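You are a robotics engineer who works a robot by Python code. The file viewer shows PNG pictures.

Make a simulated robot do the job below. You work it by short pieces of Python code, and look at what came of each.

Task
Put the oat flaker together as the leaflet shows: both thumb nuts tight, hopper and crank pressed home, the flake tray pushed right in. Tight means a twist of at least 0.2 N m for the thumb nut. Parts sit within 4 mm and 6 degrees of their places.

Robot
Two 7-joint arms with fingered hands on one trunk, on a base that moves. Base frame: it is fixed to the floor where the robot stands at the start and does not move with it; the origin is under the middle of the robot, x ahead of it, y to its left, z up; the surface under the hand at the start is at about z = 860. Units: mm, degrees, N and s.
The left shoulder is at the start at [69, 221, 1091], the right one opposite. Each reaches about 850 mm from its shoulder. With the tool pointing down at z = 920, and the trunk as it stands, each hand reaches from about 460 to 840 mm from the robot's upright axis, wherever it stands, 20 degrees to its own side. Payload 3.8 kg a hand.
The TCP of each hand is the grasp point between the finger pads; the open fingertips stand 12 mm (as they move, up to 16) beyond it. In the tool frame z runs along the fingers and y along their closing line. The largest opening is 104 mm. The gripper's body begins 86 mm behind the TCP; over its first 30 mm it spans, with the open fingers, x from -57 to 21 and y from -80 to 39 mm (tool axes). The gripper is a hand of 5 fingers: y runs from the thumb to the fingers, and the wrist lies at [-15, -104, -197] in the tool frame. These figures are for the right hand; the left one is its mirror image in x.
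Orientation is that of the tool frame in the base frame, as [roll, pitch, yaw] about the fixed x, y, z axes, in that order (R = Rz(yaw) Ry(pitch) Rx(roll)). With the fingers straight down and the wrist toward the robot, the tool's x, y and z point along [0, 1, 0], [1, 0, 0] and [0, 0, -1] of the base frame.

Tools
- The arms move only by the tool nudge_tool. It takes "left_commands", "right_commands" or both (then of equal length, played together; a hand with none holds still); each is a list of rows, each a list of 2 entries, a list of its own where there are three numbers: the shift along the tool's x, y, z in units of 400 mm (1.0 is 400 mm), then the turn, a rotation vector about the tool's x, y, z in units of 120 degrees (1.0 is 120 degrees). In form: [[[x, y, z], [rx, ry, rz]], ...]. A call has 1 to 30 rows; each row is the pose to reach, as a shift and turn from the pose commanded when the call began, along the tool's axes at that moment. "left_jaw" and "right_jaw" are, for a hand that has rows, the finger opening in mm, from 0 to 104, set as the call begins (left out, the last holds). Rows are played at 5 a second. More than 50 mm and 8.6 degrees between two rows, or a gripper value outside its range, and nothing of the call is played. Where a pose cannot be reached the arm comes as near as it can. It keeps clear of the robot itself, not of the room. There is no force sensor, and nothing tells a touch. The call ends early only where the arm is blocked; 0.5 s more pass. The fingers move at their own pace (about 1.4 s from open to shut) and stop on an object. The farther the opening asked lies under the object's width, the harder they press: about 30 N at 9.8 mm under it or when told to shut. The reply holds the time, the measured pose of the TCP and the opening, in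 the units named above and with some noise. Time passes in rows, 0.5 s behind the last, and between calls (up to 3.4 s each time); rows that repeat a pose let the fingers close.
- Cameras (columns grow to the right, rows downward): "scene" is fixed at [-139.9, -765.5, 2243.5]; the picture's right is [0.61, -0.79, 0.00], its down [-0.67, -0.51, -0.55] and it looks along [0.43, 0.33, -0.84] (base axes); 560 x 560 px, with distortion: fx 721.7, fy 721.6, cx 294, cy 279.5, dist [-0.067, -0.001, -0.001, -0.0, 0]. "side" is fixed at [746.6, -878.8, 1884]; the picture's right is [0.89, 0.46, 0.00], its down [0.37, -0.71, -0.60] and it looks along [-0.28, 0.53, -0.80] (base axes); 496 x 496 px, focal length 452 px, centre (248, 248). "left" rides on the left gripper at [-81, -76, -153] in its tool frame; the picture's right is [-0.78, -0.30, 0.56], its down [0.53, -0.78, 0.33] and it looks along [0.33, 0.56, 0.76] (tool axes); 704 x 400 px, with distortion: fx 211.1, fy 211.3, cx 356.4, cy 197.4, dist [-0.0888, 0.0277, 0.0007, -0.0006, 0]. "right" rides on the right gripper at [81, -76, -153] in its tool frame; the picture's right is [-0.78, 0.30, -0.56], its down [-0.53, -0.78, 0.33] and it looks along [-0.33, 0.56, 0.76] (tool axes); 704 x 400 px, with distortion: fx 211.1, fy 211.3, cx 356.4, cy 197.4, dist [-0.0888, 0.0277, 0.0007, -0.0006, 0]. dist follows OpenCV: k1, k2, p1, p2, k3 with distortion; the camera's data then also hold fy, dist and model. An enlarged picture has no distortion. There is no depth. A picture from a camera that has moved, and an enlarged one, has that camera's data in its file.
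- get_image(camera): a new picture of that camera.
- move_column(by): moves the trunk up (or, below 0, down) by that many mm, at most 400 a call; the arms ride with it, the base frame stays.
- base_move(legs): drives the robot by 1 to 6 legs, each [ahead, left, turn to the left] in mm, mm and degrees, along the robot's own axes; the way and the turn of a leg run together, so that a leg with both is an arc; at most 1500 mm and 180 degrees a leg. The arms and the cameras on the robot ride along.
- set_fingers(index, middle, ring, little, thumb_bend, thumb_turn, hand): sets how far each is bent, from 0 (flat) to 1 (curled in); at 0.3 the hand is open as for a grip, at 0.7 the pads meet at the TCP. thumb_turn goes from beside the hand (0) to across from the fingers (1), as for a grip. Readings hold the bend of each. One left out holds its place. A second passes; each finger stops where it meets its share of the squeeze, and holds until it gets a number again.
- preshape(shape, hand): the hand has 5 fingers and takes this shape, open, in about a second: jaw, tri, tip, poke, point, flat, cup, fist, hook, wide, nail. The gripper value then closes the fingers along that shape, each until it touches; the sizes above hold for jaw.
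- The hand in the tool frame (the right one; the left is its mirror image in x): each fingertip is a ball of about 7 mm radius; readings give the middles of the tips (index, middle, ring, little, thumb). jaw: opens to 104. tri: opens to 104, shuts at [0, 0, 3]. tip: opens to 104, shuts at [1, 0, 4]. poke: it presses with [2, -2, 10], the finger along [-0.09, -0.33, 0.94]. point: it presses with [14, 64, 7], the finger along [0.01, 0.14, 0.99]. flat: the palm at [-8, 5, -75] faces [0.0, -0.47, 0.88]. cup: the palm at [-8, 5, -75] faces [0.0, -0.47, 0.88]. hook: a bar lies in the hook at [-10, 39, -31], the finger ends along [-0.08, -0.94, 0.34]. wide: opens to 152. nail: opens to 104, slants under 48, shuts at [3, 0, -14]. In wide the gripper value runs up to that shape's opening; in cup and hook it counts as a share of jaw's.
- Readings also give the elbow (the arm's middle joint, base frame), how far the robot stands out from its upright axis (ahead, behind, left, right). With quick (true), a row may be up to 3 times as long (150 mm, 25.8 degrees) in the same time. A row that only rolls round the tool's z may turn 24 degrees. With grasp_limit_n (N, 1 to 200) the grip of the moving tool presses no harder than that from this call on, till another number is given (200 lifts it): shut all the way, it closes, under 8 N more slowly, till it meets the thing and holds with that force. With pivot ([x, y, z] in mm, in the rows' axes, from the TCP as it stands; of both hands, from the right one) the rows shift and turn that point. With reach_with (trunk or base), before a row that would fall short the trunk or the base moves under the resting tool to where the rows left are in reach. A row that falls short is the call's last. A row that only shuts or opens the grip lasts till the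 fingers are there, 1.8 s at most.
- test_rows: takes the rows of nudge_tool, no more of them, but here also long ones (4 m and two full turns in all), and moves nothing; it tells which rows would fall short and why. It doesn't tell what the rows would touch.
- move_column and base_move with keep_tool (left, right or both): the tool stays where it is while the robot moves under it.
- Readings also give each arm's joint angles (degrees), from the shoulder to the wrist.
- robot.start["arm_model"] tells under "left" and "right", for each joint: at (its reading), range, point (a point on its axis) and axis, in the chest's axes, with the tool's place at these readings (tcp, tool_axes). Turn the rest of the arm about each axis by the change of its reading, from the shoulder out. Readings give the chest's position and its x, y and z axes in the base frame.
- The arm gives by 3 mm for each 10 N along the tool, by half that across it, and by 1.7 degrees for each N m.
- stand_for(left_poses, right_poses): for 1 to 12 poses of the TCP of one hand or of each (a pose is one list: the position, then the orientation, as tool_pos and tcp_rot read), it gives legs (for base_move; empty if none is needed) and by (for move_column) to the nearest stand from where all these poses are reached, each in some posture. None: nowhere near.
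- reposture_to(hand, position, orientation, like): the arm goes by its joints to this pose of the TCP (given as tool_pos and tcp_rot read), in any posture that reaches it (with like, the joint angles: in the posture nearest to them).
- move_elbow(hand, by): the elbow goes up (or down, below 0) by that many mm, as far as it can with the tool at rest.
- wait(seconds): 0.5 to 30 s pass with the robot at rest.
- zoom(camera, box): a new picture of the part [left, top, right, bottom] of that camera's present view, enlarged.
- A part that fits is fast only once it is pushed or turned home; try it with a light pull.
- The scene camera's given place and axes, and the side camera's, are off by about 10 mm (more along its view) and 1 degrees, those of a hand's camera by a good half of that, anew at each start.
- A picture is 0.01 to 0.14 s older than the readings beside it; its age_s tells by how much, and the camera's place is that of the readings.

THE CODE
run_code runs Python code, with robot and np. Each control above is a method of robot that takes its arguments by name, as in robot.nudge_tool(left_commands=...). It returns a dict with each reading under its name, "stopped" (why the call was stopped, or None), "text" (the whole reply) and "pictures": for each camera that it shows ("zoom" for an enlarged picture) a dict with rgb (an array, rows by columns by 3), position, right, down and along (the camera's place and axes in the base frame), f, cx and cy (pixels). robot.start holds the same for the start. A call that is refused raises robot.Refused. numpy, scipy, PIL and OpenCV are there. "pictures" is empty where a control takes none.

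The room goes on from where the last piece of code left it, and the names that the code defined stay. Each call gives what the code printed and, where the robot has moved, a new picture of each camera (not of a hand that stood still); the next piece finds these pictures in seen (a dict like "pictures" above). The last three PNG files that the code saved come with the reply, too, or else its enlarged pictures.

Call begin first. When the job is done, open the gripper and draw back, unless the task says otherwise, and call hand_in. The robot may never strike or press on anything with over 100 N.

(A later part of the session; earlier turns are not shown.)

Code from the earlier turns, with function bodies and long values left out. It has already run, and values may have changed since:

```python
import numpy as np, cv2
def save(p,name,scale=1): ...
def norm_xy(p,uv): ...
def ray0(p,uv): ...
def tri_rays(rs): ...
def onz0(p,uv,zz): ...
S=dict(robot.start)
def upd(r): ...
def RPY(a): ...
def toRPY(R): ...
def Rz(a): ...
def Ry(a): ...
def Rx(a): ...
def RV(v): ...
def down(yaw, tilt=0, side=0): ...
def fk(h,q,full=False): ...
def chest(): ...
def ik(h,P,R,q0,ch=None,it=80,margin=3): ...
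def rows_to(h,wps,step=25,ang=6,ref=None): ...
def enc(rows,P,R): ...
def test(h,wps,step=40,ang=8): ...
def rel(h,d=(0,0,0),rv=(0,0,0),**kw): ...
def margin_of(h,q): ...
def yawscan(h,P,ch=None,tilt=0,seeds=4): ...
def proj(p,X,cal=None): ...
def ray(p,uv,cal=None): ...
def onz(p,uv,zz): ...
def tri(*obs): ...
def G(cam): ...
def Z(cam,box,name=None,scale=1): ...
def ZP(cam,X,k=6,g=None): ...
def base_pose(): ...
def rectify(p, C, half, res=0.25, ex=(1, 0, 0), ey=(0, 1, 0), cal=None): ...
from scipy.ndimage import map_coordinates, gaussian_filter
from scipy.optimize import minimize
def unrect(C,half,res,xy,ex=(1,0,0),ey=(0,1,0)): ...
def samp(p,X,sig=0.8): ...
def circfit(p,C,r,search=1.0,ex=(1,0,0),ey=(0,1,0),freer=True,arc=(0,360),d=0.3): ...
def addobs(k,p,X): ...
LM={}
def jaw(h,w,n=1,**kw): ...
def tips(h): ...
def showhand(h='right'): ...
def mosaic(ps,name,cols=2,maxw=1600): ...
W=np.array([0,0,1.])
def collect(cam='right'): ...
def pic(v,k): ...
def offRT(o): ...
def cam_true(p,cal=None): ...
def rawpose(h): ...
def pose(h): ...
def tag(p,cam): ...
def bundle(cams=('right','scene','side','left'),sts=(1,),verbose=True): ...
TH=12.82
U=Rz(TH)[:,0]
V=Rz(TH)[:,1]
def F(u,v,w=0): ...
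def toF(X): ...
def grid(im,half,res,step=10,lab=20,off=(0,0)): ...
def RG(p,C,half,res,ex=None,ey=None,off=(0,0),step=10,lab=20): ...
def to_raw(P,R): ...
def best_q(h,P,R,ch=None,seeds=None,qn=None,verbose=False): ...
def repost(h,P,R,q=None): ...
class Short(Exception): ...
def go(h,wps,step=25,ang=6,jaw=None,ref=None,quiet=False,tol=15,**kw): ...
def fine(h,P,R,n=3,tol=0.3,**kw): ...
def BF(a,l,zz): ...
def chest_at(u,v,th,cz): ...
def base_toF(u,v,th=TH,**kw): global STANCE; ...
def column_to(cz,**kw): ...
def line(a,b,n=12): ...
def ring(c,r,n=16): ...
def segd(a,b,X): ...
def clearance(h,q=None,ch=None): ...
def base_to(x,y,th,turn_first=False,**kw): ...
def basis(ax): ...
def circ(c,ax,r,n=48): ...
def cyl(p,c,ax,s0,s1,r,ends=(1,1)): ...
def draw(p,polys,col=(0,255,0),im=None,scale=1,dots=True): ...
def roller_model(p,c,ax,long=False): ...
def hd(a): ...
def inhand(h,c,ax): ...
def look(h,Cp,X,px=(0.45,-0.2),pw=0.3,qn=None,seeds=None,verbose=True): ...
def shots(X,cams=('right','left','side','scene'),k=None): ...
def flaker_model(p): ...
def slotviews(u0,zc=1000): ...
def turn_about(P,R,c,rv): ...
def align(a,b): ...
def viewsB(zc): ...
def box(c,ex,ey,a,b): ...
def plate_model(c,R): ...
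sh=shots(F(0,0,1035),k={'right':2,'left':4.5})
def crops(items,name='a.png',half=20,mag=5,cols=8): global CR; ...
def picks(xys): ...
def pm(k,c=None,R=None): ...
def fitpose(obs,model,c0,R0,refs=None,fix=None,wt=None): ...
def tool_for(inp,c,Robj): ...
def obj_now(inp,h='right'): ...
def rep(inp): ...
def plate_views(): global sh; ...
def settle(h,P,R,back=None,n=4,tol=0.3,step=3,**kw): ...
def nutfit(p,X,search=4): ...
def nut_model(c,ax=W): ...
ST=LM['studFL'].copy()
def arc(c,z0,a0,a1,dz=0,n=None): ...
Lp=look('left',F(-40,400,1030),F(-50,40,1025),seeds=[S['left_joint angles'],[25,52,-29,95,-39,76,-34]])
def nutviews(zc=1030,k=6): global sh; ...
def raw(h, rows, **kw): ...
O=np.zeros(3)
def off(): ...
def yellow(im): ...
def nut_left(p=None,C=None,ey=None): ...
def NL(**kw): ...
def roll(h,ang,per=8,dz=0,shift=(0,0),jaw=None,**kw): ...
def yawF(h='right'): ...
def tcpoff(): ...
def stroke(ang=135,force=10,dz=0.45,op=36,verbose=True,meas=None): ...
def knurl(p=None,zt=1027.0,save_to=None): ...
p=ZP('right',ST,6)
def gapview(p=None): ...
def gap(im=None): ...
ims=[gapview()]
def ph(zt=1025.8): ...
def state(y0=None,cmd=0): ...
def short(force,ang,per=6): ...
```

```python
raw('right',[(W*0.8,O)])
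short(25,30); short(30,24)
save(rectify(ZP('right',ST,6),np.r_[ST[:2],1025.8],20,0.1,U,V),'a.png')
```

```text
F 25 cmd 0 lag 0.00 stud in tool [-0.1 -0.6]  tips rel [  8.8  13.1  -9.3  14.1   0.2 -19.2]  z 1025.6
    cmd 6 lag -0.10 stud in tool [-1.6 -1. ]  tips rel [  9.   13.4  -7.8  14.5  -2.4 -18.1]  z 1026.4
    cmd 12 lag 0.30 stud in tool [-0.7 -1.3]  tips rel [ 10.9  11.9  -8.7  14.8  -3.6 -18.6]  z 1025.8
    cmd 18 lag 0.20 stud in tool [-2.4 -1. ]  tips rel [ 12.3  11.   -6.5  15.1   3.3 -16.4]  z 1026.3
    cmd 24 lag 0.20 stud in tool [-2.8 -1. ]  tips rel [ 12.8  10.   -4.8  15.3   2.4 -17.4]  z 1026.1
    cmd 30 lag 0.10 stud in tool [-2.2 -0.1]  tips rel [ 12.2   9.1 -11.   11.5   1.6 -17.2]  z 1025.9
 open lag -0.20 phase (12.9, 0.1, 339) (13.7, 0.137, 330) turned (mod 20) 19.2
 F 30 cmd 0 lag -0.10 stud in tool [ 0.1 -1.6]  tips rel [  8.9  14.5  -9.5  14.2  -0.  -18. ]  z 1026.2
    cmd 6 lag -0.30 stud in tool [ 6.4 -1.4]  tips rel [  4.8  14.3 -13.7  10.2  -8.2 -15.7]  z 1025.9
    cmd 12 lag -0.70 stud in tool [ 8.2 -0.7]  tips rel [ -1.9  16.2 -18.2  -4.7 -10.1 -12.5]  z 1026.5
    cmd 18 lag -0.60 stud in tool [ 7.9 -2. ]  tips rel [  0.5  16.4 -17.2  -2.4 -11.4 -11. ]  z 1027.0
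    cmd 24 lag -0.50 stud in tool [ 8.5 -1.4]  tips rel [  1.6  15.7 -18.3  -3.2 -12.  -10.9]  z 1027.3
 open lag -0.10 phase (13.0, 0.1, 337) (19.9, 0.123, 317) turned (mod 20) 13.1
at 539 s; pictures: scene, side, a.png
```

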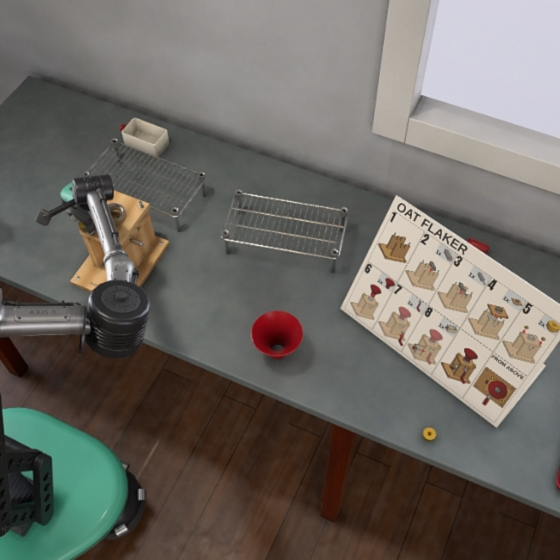

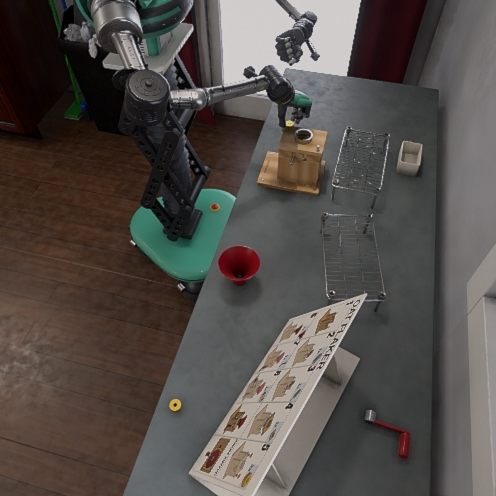

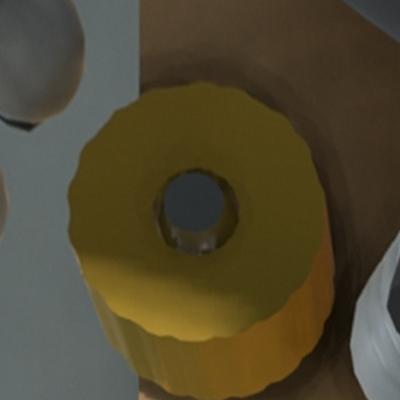

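```python
short(22,30); short(25,30)
save(gapview(),'a.png')
```

```text
F 22 cmd 0 lag -0.10 stud in tool [ 0.5 -2. ]  tips rel [  8.4  16.   -8.5  14.8  -0.5 -19. ]  z 1026.5
    cmd 6 lag -0.40 stud in tool [-0.2 -2.1]  tips rel [  9.   14.7  -7.8  14.9  -0.9 -17.3]  z 1025.9
    cmd 12 lag 0.20 stud in tool [-0.6 -2.3]  tips rel [  8.3  14.4  -7.4  15.1  -1.8 -16.6]  z 1026.0
    cmd 18 lag 0.10 stud in tool [-1.7 -0.9]  tips rel [ 10.   11.6  -7.5  15.1  -1.3 -18. ]  z 1026.6
    cmd 24 lag -0.20 stud in tool [ 2.5 -1.4]  tips rel [  7.1  14.2  -9.7  13.9  -3.1 -17.1]  z 1026.4
    cmd 30 lag 0.10 stud in tool [-1.3 -1. ]  tips rel [ 10.9  13.8 -10.7  10.4  -2.3 -17.6]  z 1025.7
 open lag -0.20 phase (0.1, 0.115, 325) (18.5, 0.114, 336) turned (mod 20) 1.6
 F 25 cmd 0 lag -0.20 stud in tool [-1.  -1.5]  tips rel [ 10.3  14.5  -8.1  14.7   1.4 -19.7]  z 1026.8
    cmd 6 lag 0.10 stud in tool [-0.8 -1.2]  tips rel [ 10.1  13.5  -7.3  14.5   0.9 -18.3]  z 1026.1
    cmd 12 lag 0.00 stud in tool [-0.7 -1.6]  tips rel [ 11.   12.3  -8.   15.4  -1.8 -18.1]  z 1026.1
    cmd 18 lag 0.20 stud in tool [-1.1 -1.7]  tips rel [ 10.2  12.2  -7.6  15.5  -2.4 -16.1]  z 1026.0
    cmd 24 lag -0.10 stud in tool [-0.9 -1.3]  tips rel [ 10.   11.8  -8.3  14.3  -2.6 -16.5]  z 1025.8
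    cmd 30 lag 0.40 stud in tool [-1.8 -1.3]  tips rel [ 10.9  11.8  -8.5  15.5  -1.7 -16.5]  z 1026.0
 open lag -0.00 phase (19.7, 0.119, 341) (17.9, 0.112, 328) turned (mod 20) 1.8
at 557 s; pictures: scene, side, a.png
```

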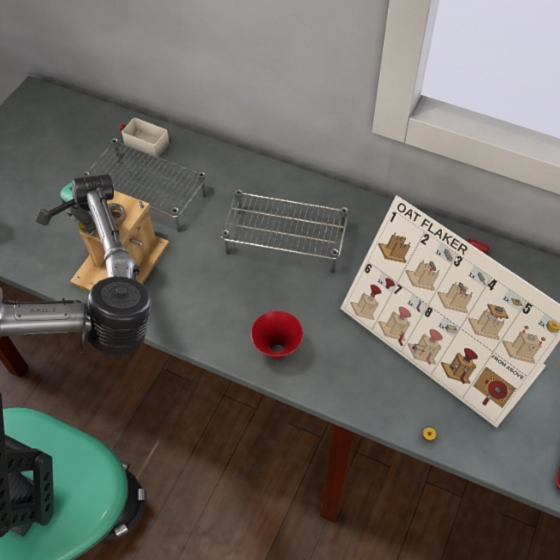

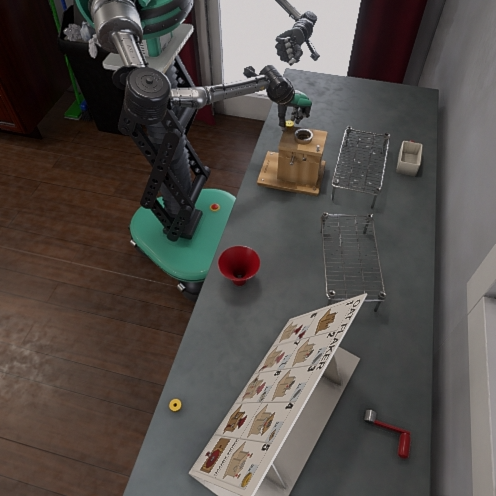

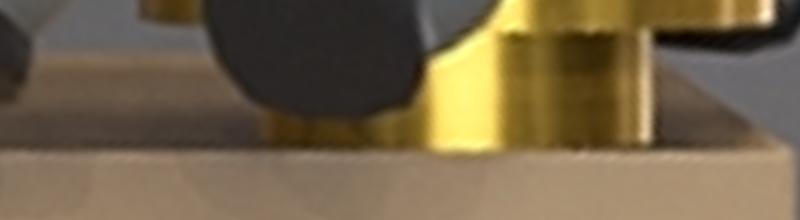

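```python
print(ph())
rel('right',W*35,step=7)
go('right',(BF(470,-200,1200),down(TH)),jaw=42)
go('left',(BF(340,300,1340),Lp[1]))
column_to(1304)
print(toF(pose('left')[0]),toF(pose('right')[0]))
base_toF(-600,170,TH)
base_toF(-600,-590,TH)
N2=LM['nut2'].copy(); Rg=down(TH+5); print(toF(N2),clearance('right'),clearance('left'))
go('right',(N2+W*70,Rg),step=20); print(clearance('right'))
p=ZP('right',N2,5); N2h=nutfit(p,N2)
save(draw(p,nut_model(N2h)),'a.png')
```

```text
(19.7, 0.11, 327)
right at [ 342.78  151.67 1062.16] err [ 0.4 -1.1  1.1] [-0.03 -0.1  -0.1 ] open 36.4 q [ 63.  57. -76. 106.  84. -50. -18.]
right at [ 376.84   82.6  1200.26] err [0.09 1.06 0.4 ] [-0.1  -0.02 -0.24] open 40.5 q [ 76.  64. -69. 122.  58. -79.  57.]
left at [ 140.09  542.18 1336.46] err [-1.67  0.56 -3.4 ] [-0.13 -0.06  0.04] open 0.0 q [ 40.  98. -52. 100.   5.  95. -44.]
chest [-149.6, 170.2, 1305.8] 1.1 R [ 376.14   82.9  1133.16] L [ 141.09  541.48 1273.26]
[-159.8   464.44 1273.26] [ -32.37  -34.87 1133.16]
base [-221.8  159.8   12.5] [538.0, 372.0, 568.0, 532.0] R [282.8, 63.4, 1129.9] L [47.7, 522.9, 1268.6]
base [ -57.8 -577.9   12.5] [532.0, 372.0, 569.0, 531.0] R [442.6, -672.7, 1133.6] L [204.7, -215.1, 1271.4]
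[-126.85 -791.33  874.21] {} {}
right at [ 451.67 -678.36  943.16] err [-0.19 -2.69 -1.05] [-0.   -0.   -0.24] open 40.5 q [ 34.  57. -52. 113.  32. -62.  48.]
{}
nut hole [ 454.35 -673.73  874.21] d [2.49 1.94 0.  ] r 4.29 8.0
at 574 s; pictures: scene, right, left, side, a.png
```

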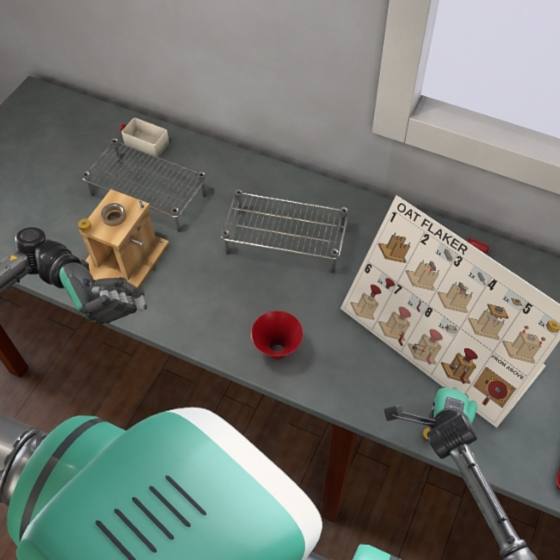

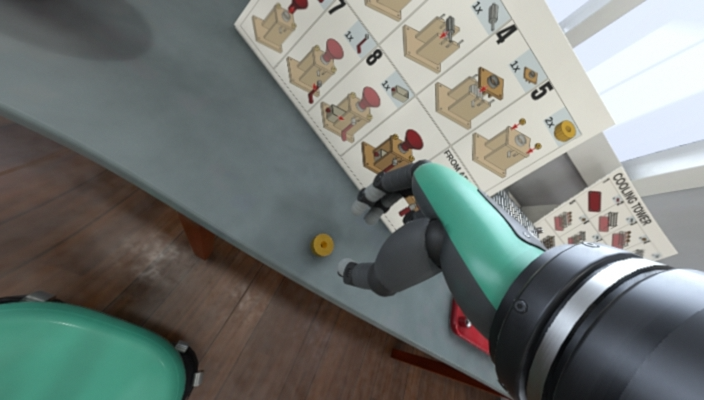

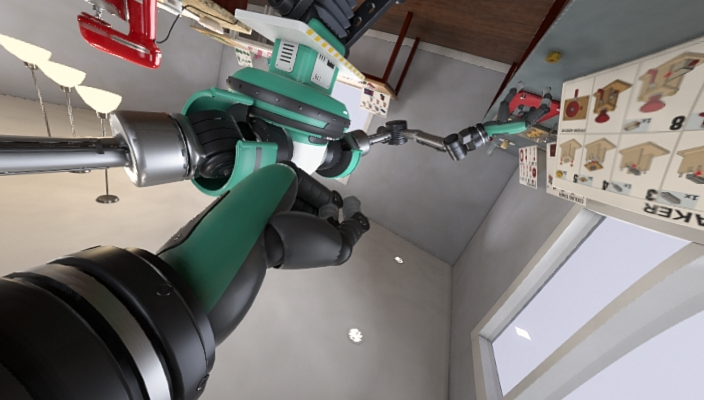

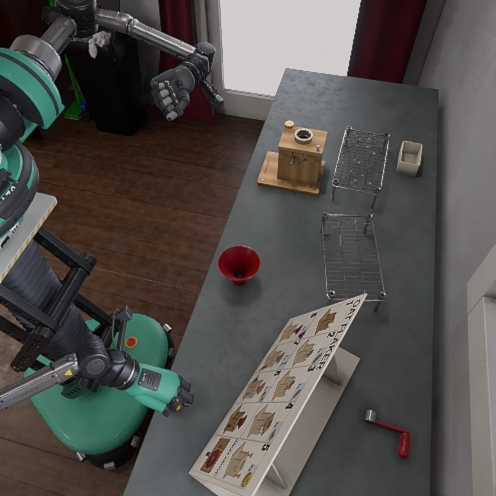

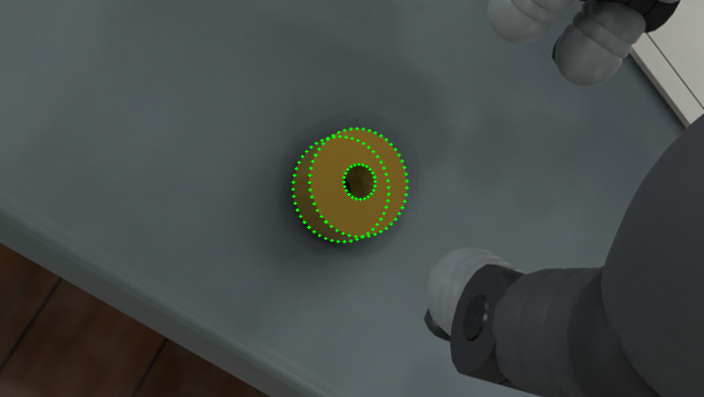

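```python
Pg=np.r_[N2h[:2],873.7]-Rg[:,1]*0.3
go('right',(Pg+W*20,Rg),step=12,jaw=38)
p=ZP('right',N2h,5); N2h=nutfit(p,N2h,2); Pg=np.r_[N2h[:2],873.7]-Rg[:,1]*0.3
go('right',(Pg,Rg),step=4); showhand()
p0=ZP('right',N2h,5); c=nutfit(p0,N2h,3); P,R=pose('right'); print('nut in tool',R.T@(c-P))
save(draw(p0,nut_model(c)),'a.png')
```

```text
right at [ 454.58 -672.37  893.66] err [ 0.52  1.46 -0.04] [0.19 0.06 0.36] open 38.1 q [ 32.  53. -56. 106.  28. -56.  50.]
nut hole [ 454.43 -674.12  874.21] d [ 0.08 -0.39  0.  ] r 4.3 4.8
right at [ 452.77 -675.16  874.06] err [-1.37 -0.95  0.36] [ 0.1   0.03 -0.34] open 38.1 q [ 31.  52. -56. 104.  25. -54.  50.]
tri 38.1 [0.56, 0.56, 0.95, 0.96, 0.56, 1.0] [[8.1, 25.8, 4.2], [-8.6, 25.9, 3.9], [-24.9, -7.0, -54.4], [-36.0, -7.6, -61.0], [0.4, -27.0, 3.4]]
nut hole [ 455.08 -673.87  874.21] d [0.65 0.26 0.  ] r 4.32 5.0
nut in tool [ 0.55  2.59 -0.15]
at 577 s; pictures: scene, right, side, a.png
```

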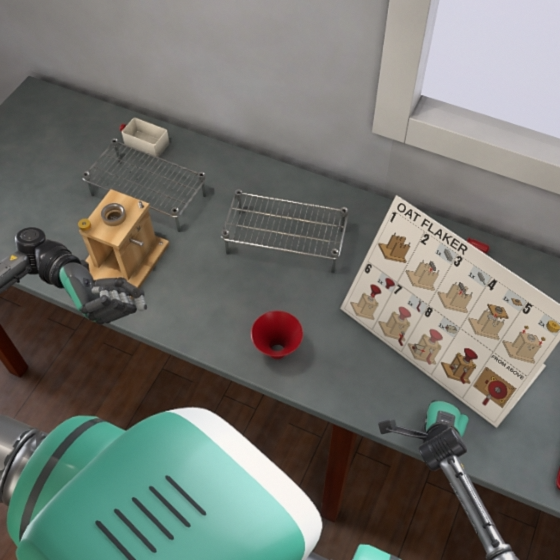

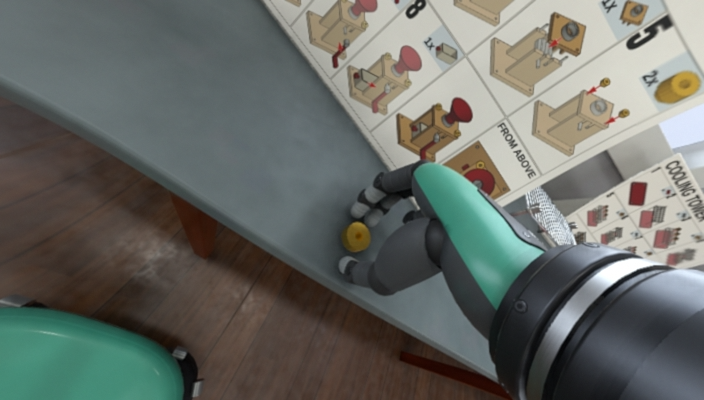

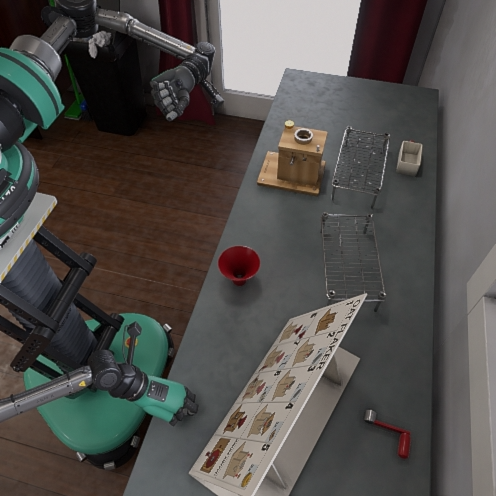

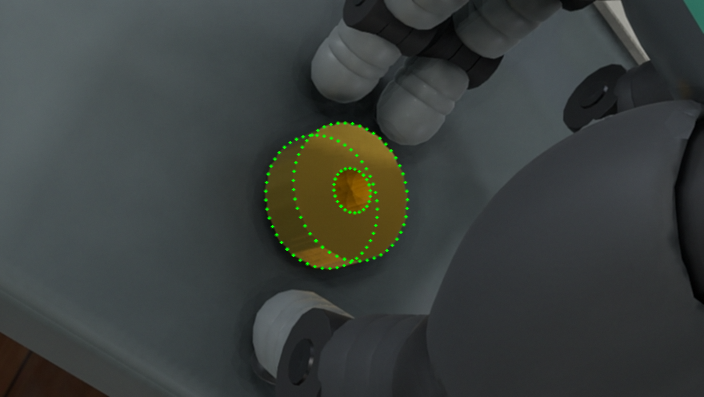

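```python
raw('right',[(Rg[:,1]*2+Rg[:,0]*0.4-W*0.7,O)])
jaw('right',0,grasp_limit_n=10); showhand()
rel('right',W*25,step=5)
P,R=pose('right'); p2=ZP('right',P,5); save(draw(p2,nut_model(P)),'a.png')
go('right',(P+W*240-U*20,R),step=20)
column_to(1375)
base_toF(-600,70,TH)
base_toF(-425,70,TH)
ST=LM['studBR'].copy()
go('right',(ST+W*70,down(TH+10)),step=20); showhand()
Lp=look('left',F(60,330,1030),F(50,-40,1025),seeds=[S['left_joint angles']])
print(test('right',arc(ST,1035,10,120)+arc(ST,1035,120,-25)))
```

```text
tri 20.5 [0.64, 0.64, 0.95, 0.96, 0.61, 1.0] [[9.3, 15.9, 4.1], [-9.3, 16.2, 4.2], [-25.0, -7.7, -55.6], [-35.7, -8.8, -61.9], [0.4, -19.4, 2.9]]
right at [ 455.48 -673.37  897.86] err [ 1.4 -0.5 -0.8] [0. 0. 0.] open 18.3 q [ 32.  53. -55. 107.  28. -57.  49.]
right at [ 436.57 -676.93 1140.06] err [0.59 0.88 2.2 ] [ 0.03 -0.1  -0.  ] open 17.7 q [ 53.  60. -42. 124.  55. -86.  46.]
chest [-88.0, -586.3, 1374.3] 0.0 R [ 436.07 -677.53 1204.96] L [ 207.33 -213.96 1337.86]
base [-200.1   55.6   12.8] [516.0, 373.0, 566.0, 526.0] R [292.2, -44.2, 1205.2] L [60.1, 416.9, 1339.7]
base [-37.3  91.6  12.8] [517.0, 387.0, 568.0, 525.0] R [460.8, -1.2, 1205.8] L [229.8, 461.1, 1339.4]
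right at [ 456.66   95.23 1097.86] err [-1.09 -0.86  0.94] [ 0.09  0.04 -0.24] open 17.3 q [ 40.  39. -47. 115.  32. -82.  43.]
tri 17.3 [0.64, 0.64, 1.0, 1.0, 0.63, 1.0] [[8.2, 15.5, 3.6], [-7.8, 16.2, 4.3], [-25.8, -4.0, -66.5], [-37.1, -5.0, -71.6], [0.1, -17.8, 3.2]]
cost 0.8 [ 25.  44. -38.  81. -37.  80. -47.] TCP F [   8.  169. 1119.] toolz [ 0.35 -0.86  0.38] tooly [-0.73 -0.5  -0.47] px [ 0.43 -0.2 ] {}
every row is in reach
right fingertips at the last pose, as now bent (base frame): [[471.0, 100.0, 1031.0], [469.0, 84.0, 1031.0], [446.0, 71.0, 1101.0], [442.0, 60.0, 1106.0], [437.0, 98.0, 1032.0]]
at 594 s; pictures: scene, right, left, side, a.png
```

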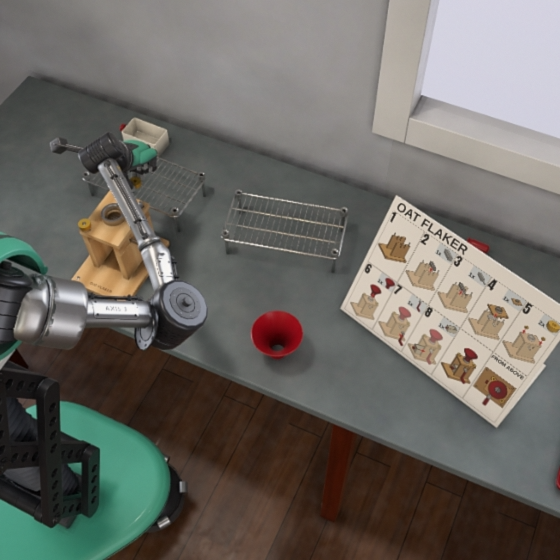

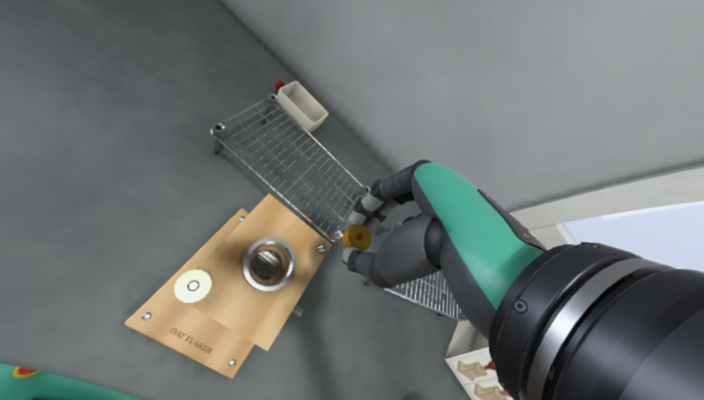

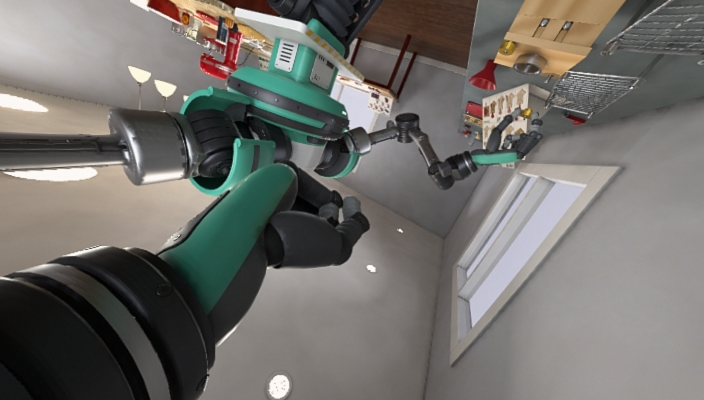

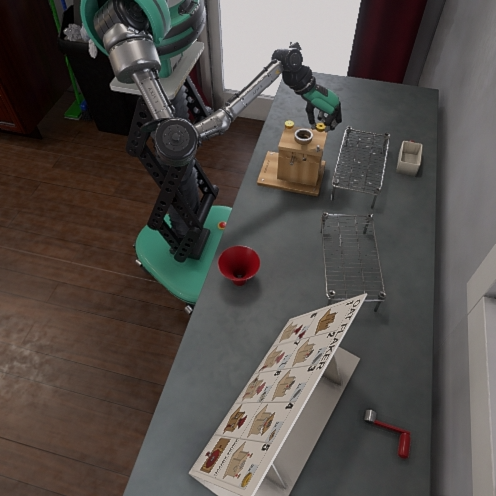

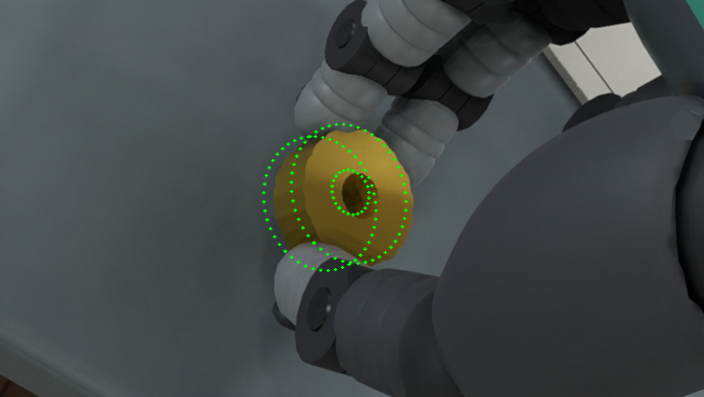

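```python
print(test('left',[Lp[:2]]))
go('left',Lp[:2]); print(clearance('left'))
Rn=down(TH)
go('right',(ST+W*23,Rn),step=10)
ims=nutviews(1040)
# in-hand pose of the nut's top face from the right camera
def nut_inhand(p):
    P,R=pose('right'); a=np.radians(np.arange(0,360,5.)); best=None
    def sc(v):
        Q=R@RV([v[3],v[4],0]); c=P+R@np.array([v[0],v[1],v[2]]); D=np.cos(a)[:,None]*Q[:,0]+np.sin(a)[:,None]*Q[:,1]; s=0
        for r,cc,w in((12.75,c,1),(4.25,c,0.5),(12.75,c+Q[:,2]*10.2,0.7)):
            s+=w*np.sqrt(np.linalg.norm(samp(p,cc+D*(r+.35),1.2)-samp(p,cc+D*(r-.35),1.2),axis=1)+1).mean()
        return -s+0.02*v[2]**2
    for t in([0,0],[0,8],[0,-8],[8,0],[-8,0]):
        c0,_,_=circfit(p,P,4.2,2.5,R[:,0],R[:,1],freer=False); v0=np.r_[R.T@(c0-P),t]
        o=minimize(sc,v0,method='Nelder-Mead',options=dict(xatol=.02,fatol=1e-4,maxfev=600,initial_simplex=v0+np.vstack([np.zeros(5),np.diag([.4,.4,.6,3,3])])))
        if best is None or o.fun<best.fun: best=o
    print('nut in hand',best.x,best.fun); return best.x
v=nut_inhand(sh['right']); P,R=pose('right'); Q=R@RV([v[3],v[4],0])
ims.append(draw(sh['right'],nut_model(P+R@v[:3],-Q[:,2]))[:,100:600])
mosaic(ims,'a.png',3); print(tcpoff())
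```

```text
every row is in reach
left fingertips at the last pose, as now bent (base frame): [[341.0, 336.0, 1096.0], [334.0, 337.0, 1110.0], [324.0, 341.0, 1121.0], [314.0, 344.0, 1129.0], [357.0, 292.0, 1089.0]]
left at [ 368.77  291.71 1120.86] err [-1.11  1.59  2.09] [-0.11  0.34 -0.03] open 0.0 q [ 34.  50. -54.  81. -26.  76. -54.]
{}
right at [ 458.37   96.53 1050.36] err [0.61 0.43 0.44] [-0.44 -0.31  0.36] open 18.9 q [ 36.  36. -50. 112.  21. -83.  53.]
nut in hand [-0.8  -0.82 -0.55  0.89 -0.03] -10.837176722090542
[ 0.69  0.28 23.44]
at 600 s; pictures: scene, right, left, side, a.png
```

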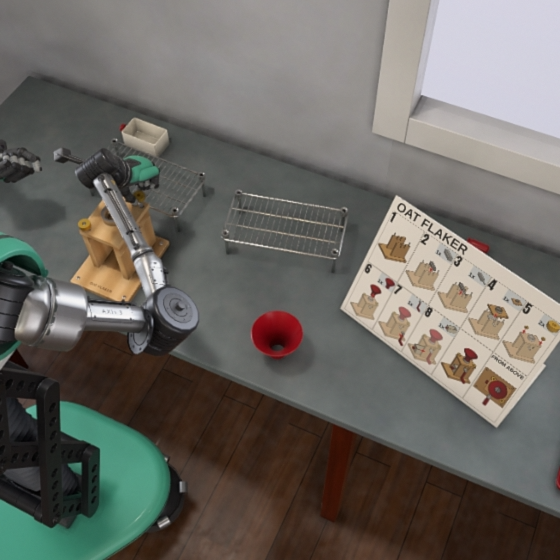

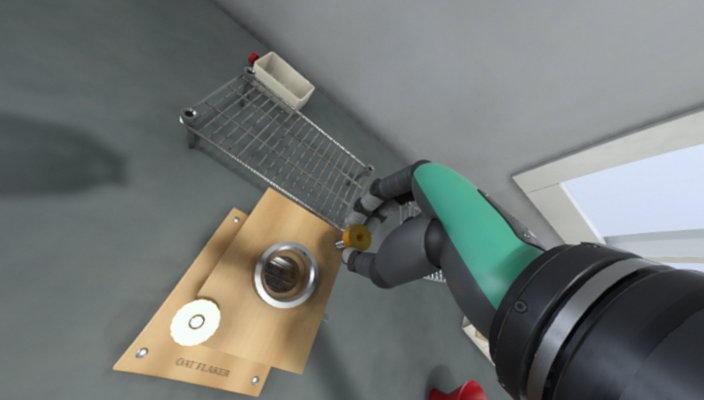

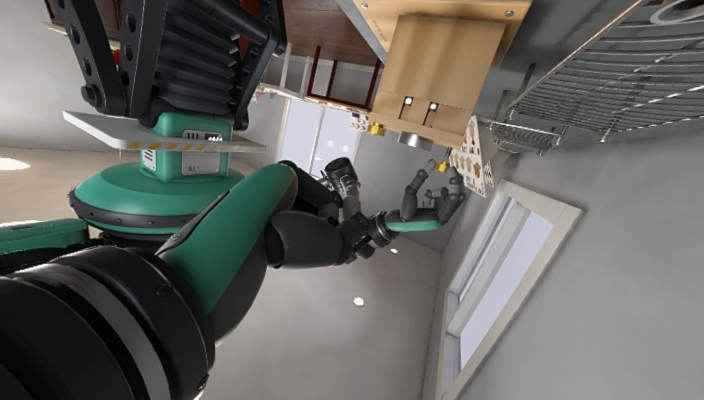

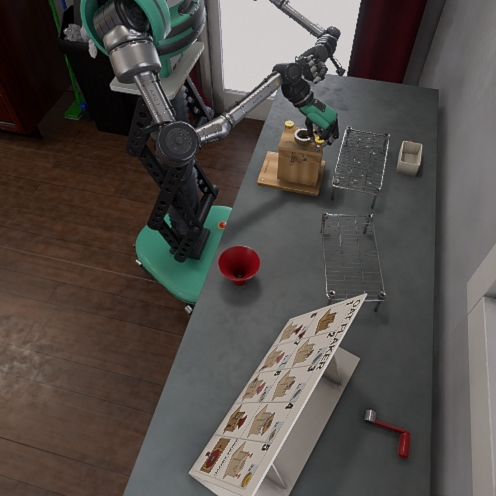

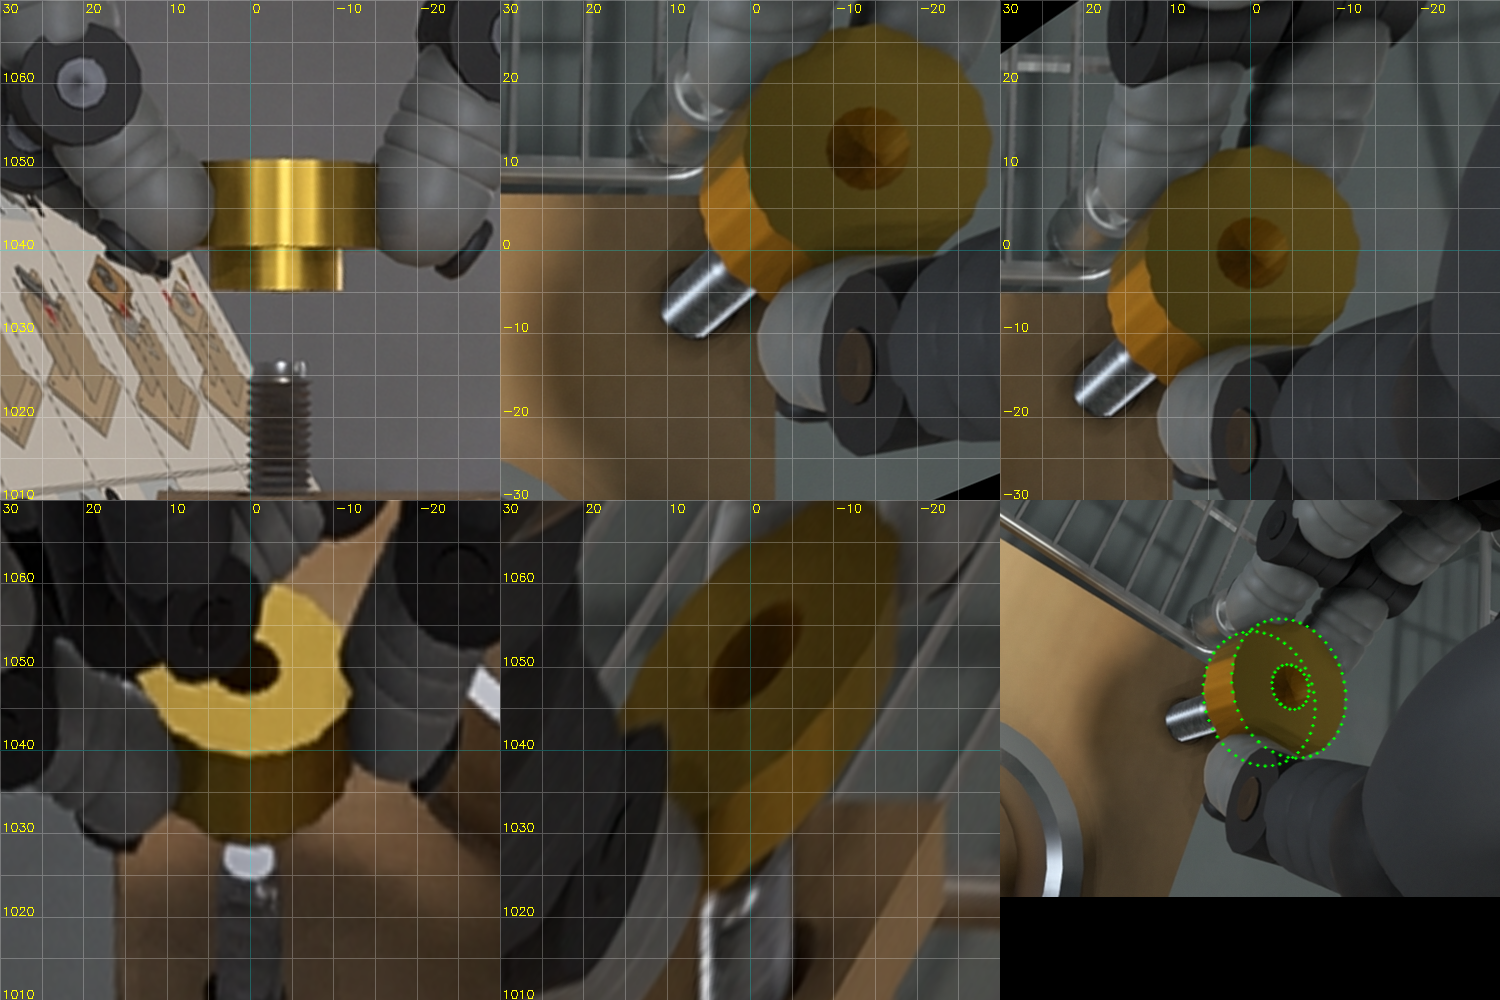

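```python
raw('right',[(-U*0.45+V*0.8-W*3,O),(-U*0.45+V*0.8-W*6,O)]); print(tcpoff(),NL())
for i in range(4):
    raw('right',[(-W*1.5,O)]); print(tcpoff(),NL())
mosaic(nutviews(1030),'a.png',3)
```

```text
[-0.84  1.66 17.54] {'u': -3.56, 'w': 14.96, 'bot': 1029.6, 'top': 1044.56}
[-1.04  2.12 15.04] {'u': -4.32, 'w': 15.04, 'bot': 1027.76, 'top': 1042.72}
[-0.08  1.39 13.94] {'u': -4.2, 'w': 14.96, 'bot': 1026.08, 'top': 1041.04}
[ 0.13  1.85 12.24] {'u': -3.96, 'w': 14.96, 'bot': 1024.48, 'top': 1039.44}
[-1.92  1.4  11.44] {'u': -3.72, 'w': 14.96, 'bot': 1022.96, 'top': 1037.92}
at 602 s; pictures: scene, right, side, a.png
```

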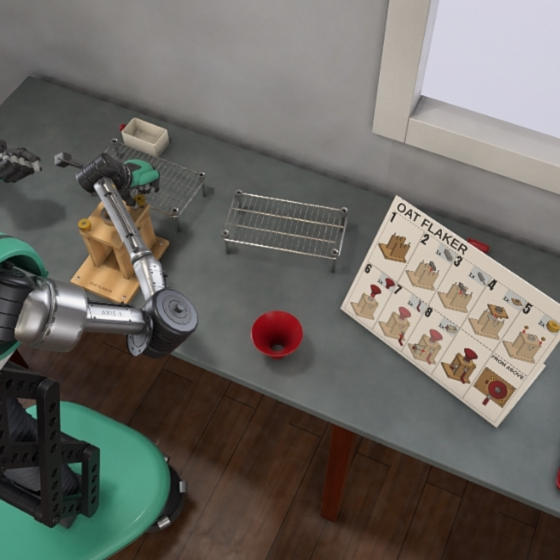

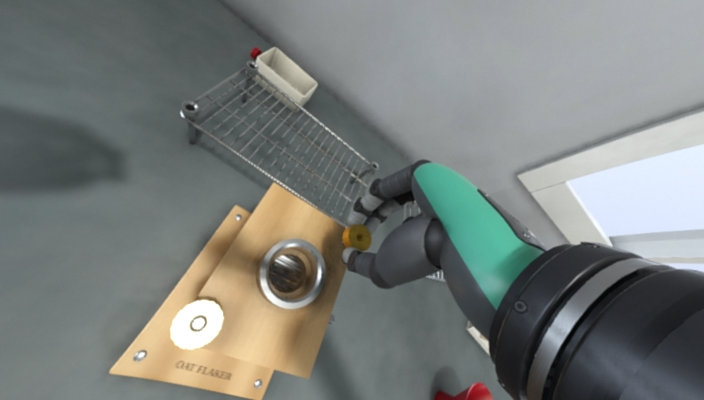

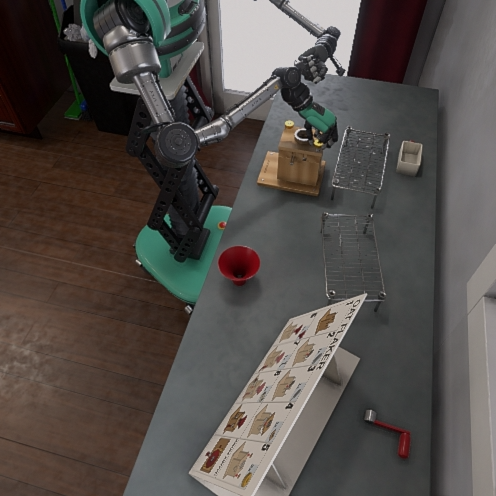

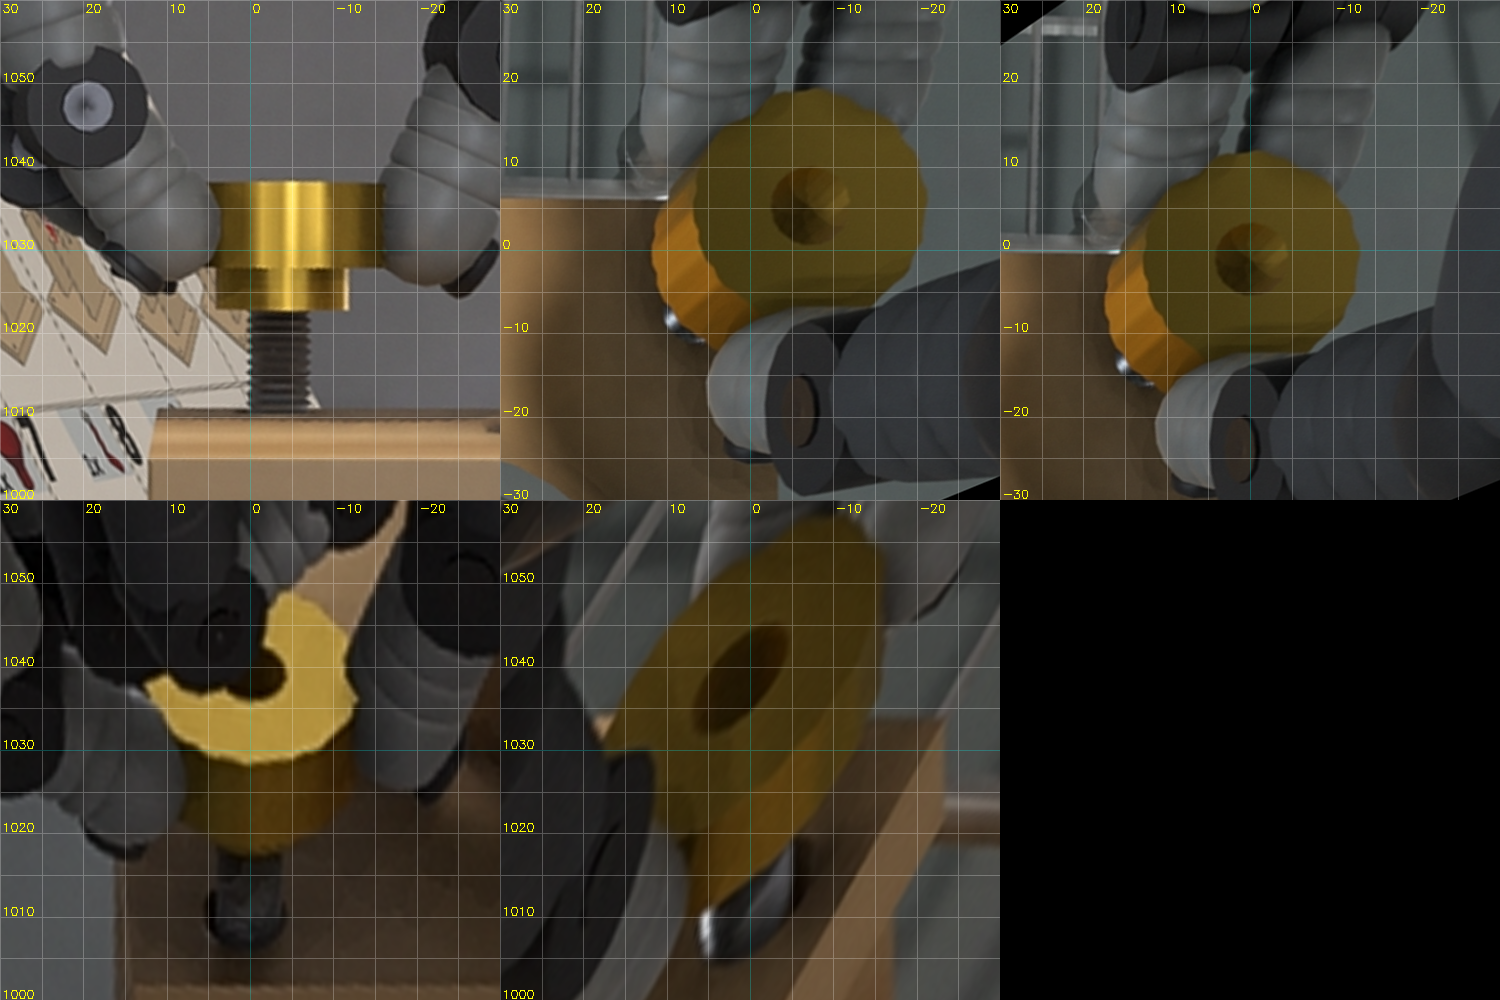

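```python
for i in range(5):
    raw('right',[(-W*1.7,O)]); print(tcpoff(),NL())
roll('right',20,per=5); print(round(yawF(),1),tcpoff(),NL())
jaw('right',36,n=2); print(tcpoff(),NL())
raw('right',[(W*0.7-V*1.0+U*0.5,O)])
for i in range(3): stroke()
mosaic(nutviews(1030)[:3],'a.png',3)
```

```text
[-1.72  2.28  9.14] {'u': -4.08, 'w': 15.04, 'bot': 1021.6, 'top': 1036.56}
[-0.74  0.31  7.14] {'u': -4.0, 'w': 14.88, 'bot': 1019.44, 'top': 1034.4}
[-1.25  1.65  6.04] {'u': -4.04, 'w': 14.96, 'bot': 1018.24, 'top': 1033.2}
[-0.34  1.14  3.14] {'u': -3.8, 'w': 14.96, 'bot': 1016.32, 'top': 1031.12}
[-0.15  1.51  3.04] {'u': -3.32, 'w': 14.96, 'bot': 1015.36, 'top': 1030.24}
-19.7 [-0.01  1.68  2.94] {'u': -3.28, 'w': 14.88, 'bot': 1015.28, 'top': 1030.16}
[-0.42  1.67  2.54] {'u': -3.2, 'w': 14.88, 'bot': 1015.44, 'top': 1030.24}
yaw -19.8 start [0.09 0.32 2.44] end [0.14 0.1  2.54] tips x [10.8 -8.7  0.2] [ 9.1 -8.7 -0.1] {'u': -3.2, 'w': 14.56, 'bot': 1014.96, 'top': 1029.84} [ 36.  30. -53. 108.  11. -93.  71.]
yaw -19.7 start [-1.73  0.02  2.74] end [-0.17  1.    2.84] tips x [ 8.5 -8.8 -0.5] [ 8.2 -8.8  0.2] {'u': -3.24, 'w': 14.8, 'bot': 1014.48, 'top': 1029.36} [ 37.  31. -55. 108.  12. -92.  72.]
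yaw -19.7 start [-1.07  0.18  2.24] end [-1.58  1.11  1.04] tips x [ 9.7 -9.7  0.5] [ 9.7 -9.7 -0.4] {'u': -3.4, 'w': 14.96, 'bot': 1013.92, 'top': 1028.8} [ 38.  32. -56. 108.  13. -92.  74.]
at 642 s; pictures: scene, right, side, a.png
```

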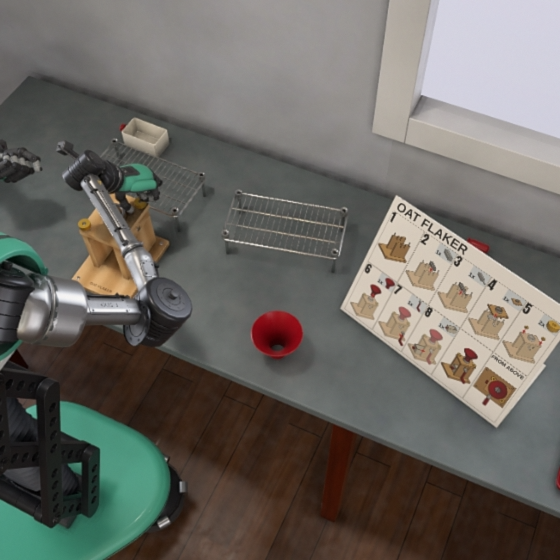

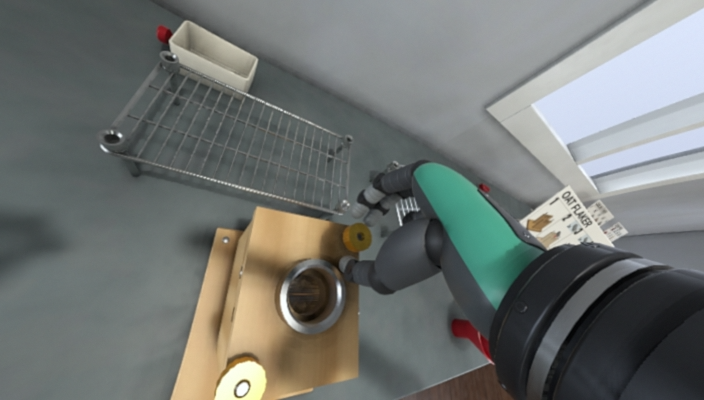

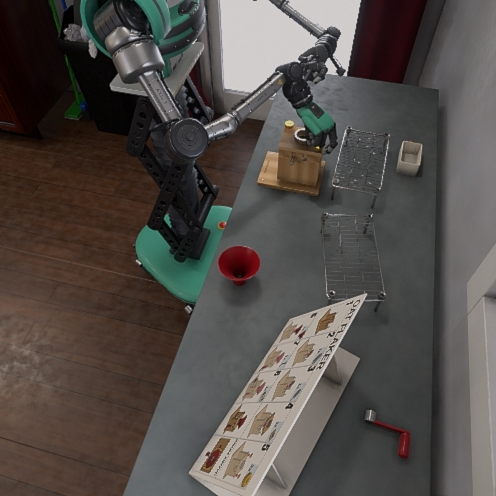

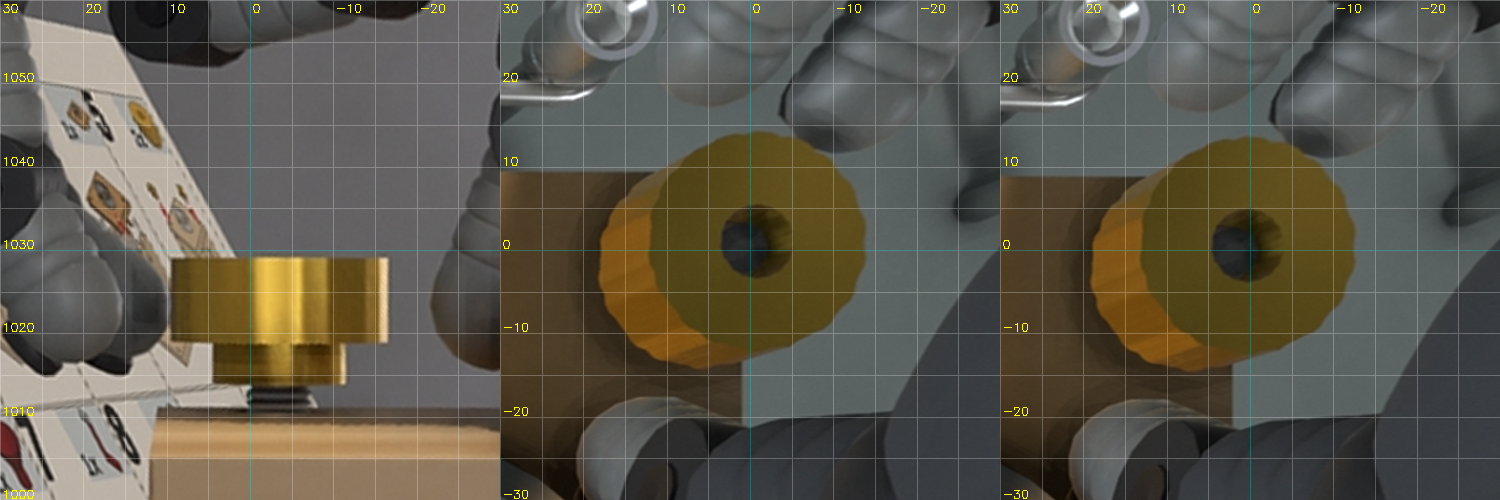

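```python
ims=[]
for i in range(7):
    d=stroke(dz=0.32); print('   phase',ph(d['top']+0.6))
    if i>=3: ims.append(gapview())
mosaic(ims,'a.png',2)
```

```text
yaw -19.8 start [-0.13  0.27  1.84] end [-0.36  0.63  1.74] tips x [ 7.9 -8.   0.4] [ 9.8 -9.1 -0.9] {'u': -3.36, 'w': 14.72, 'bot': 1013.52, 'top': 1028.32} [ 40.  32. -58. 108.  14. -92.  75.]
   phase (7.3, 0.123, 323)
yaw -19.6 start [-0.51  1.28  1.64] end [-0.93  0.35  1.04] tips x [ 9.4 -9.6  0. ] [  8.5 -10.5   1.7] {'u': -3.36, 'w': 14.88, 'bot': 1013.04, 'top': 1027.84} [ 41.  33. -60. 108.  15. -92.  76.]
   phase (11.6, 0.122, 339)
yaw -19.8 start [-0.4   0.43  0.44] end [-0.68 -0.32  0.54] tips x [ 9.  -9.1 -0.4] [ 8.4 -8.  -0.9] {'u': -3.32, 'w': 14.96, 'bot': 1012.56, 'top': 1027.36} [ 43.  34. -62. 108.  16. -91.  78.]
   phase (1.8, 0.12, 337)
yaw -19.7 start [ 0.4  -0.57  1.44] end [-0.65  0.7  -0.66] tips x [ 9.1 -8.8 -0.1] [ 8.8 -8.8  0.6] {'u': -3.24, 'w': 14.8, 'bot': 1012.0, 'top': 1026.96} [ 44.  35. -64. 108.  18. -91.  79.]
   phase (6.9, 0.129, 334)
yaw -19.8 start [-0.78  1.03 -0.96] end [-1.03  0.37 -0.96] tips x [ 8.5 -8.5  0.4] [ 8.5 -9.  -1.4] {'u': -3.44, 'w': 15.04, 'bot': 1012.0, 'top': 1026.48} [ 46.  35. -66. 108.  19. -90.  80.]
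   phase (17.2, 0.122, 335)
yaw -19.9 start [ 0.81  0.77 -0.16] end [ 0.54  0.52 -0.66] tips x [ 8.6 -8.6 -0.4] [ 9.  -9.1 -0.7] {'u': -3.28, 'w': 14.72, 'bot': 1012.0, 'top': 1026.08} [ 47.  36. -67. 107.  19. -90.  81.]
   phase (6.0, 0.136, 346)
yaw -19.3 start [-0.28  0.51  0.84] end [-0.75 -0.2  -0.16] tips x [ 9.6 -9.1 -1.6] [ 9.2 -9.1 -1.6] {'u': -3.32, 'w': 14.96, 'bot': 1012.0, 'top': 1025.6} [ 49.  36. -69. 108.  21. -89.  82.]
   phase (14.9, 0.101, 332)
at 720 s; pictures: scene, side, a.png
```

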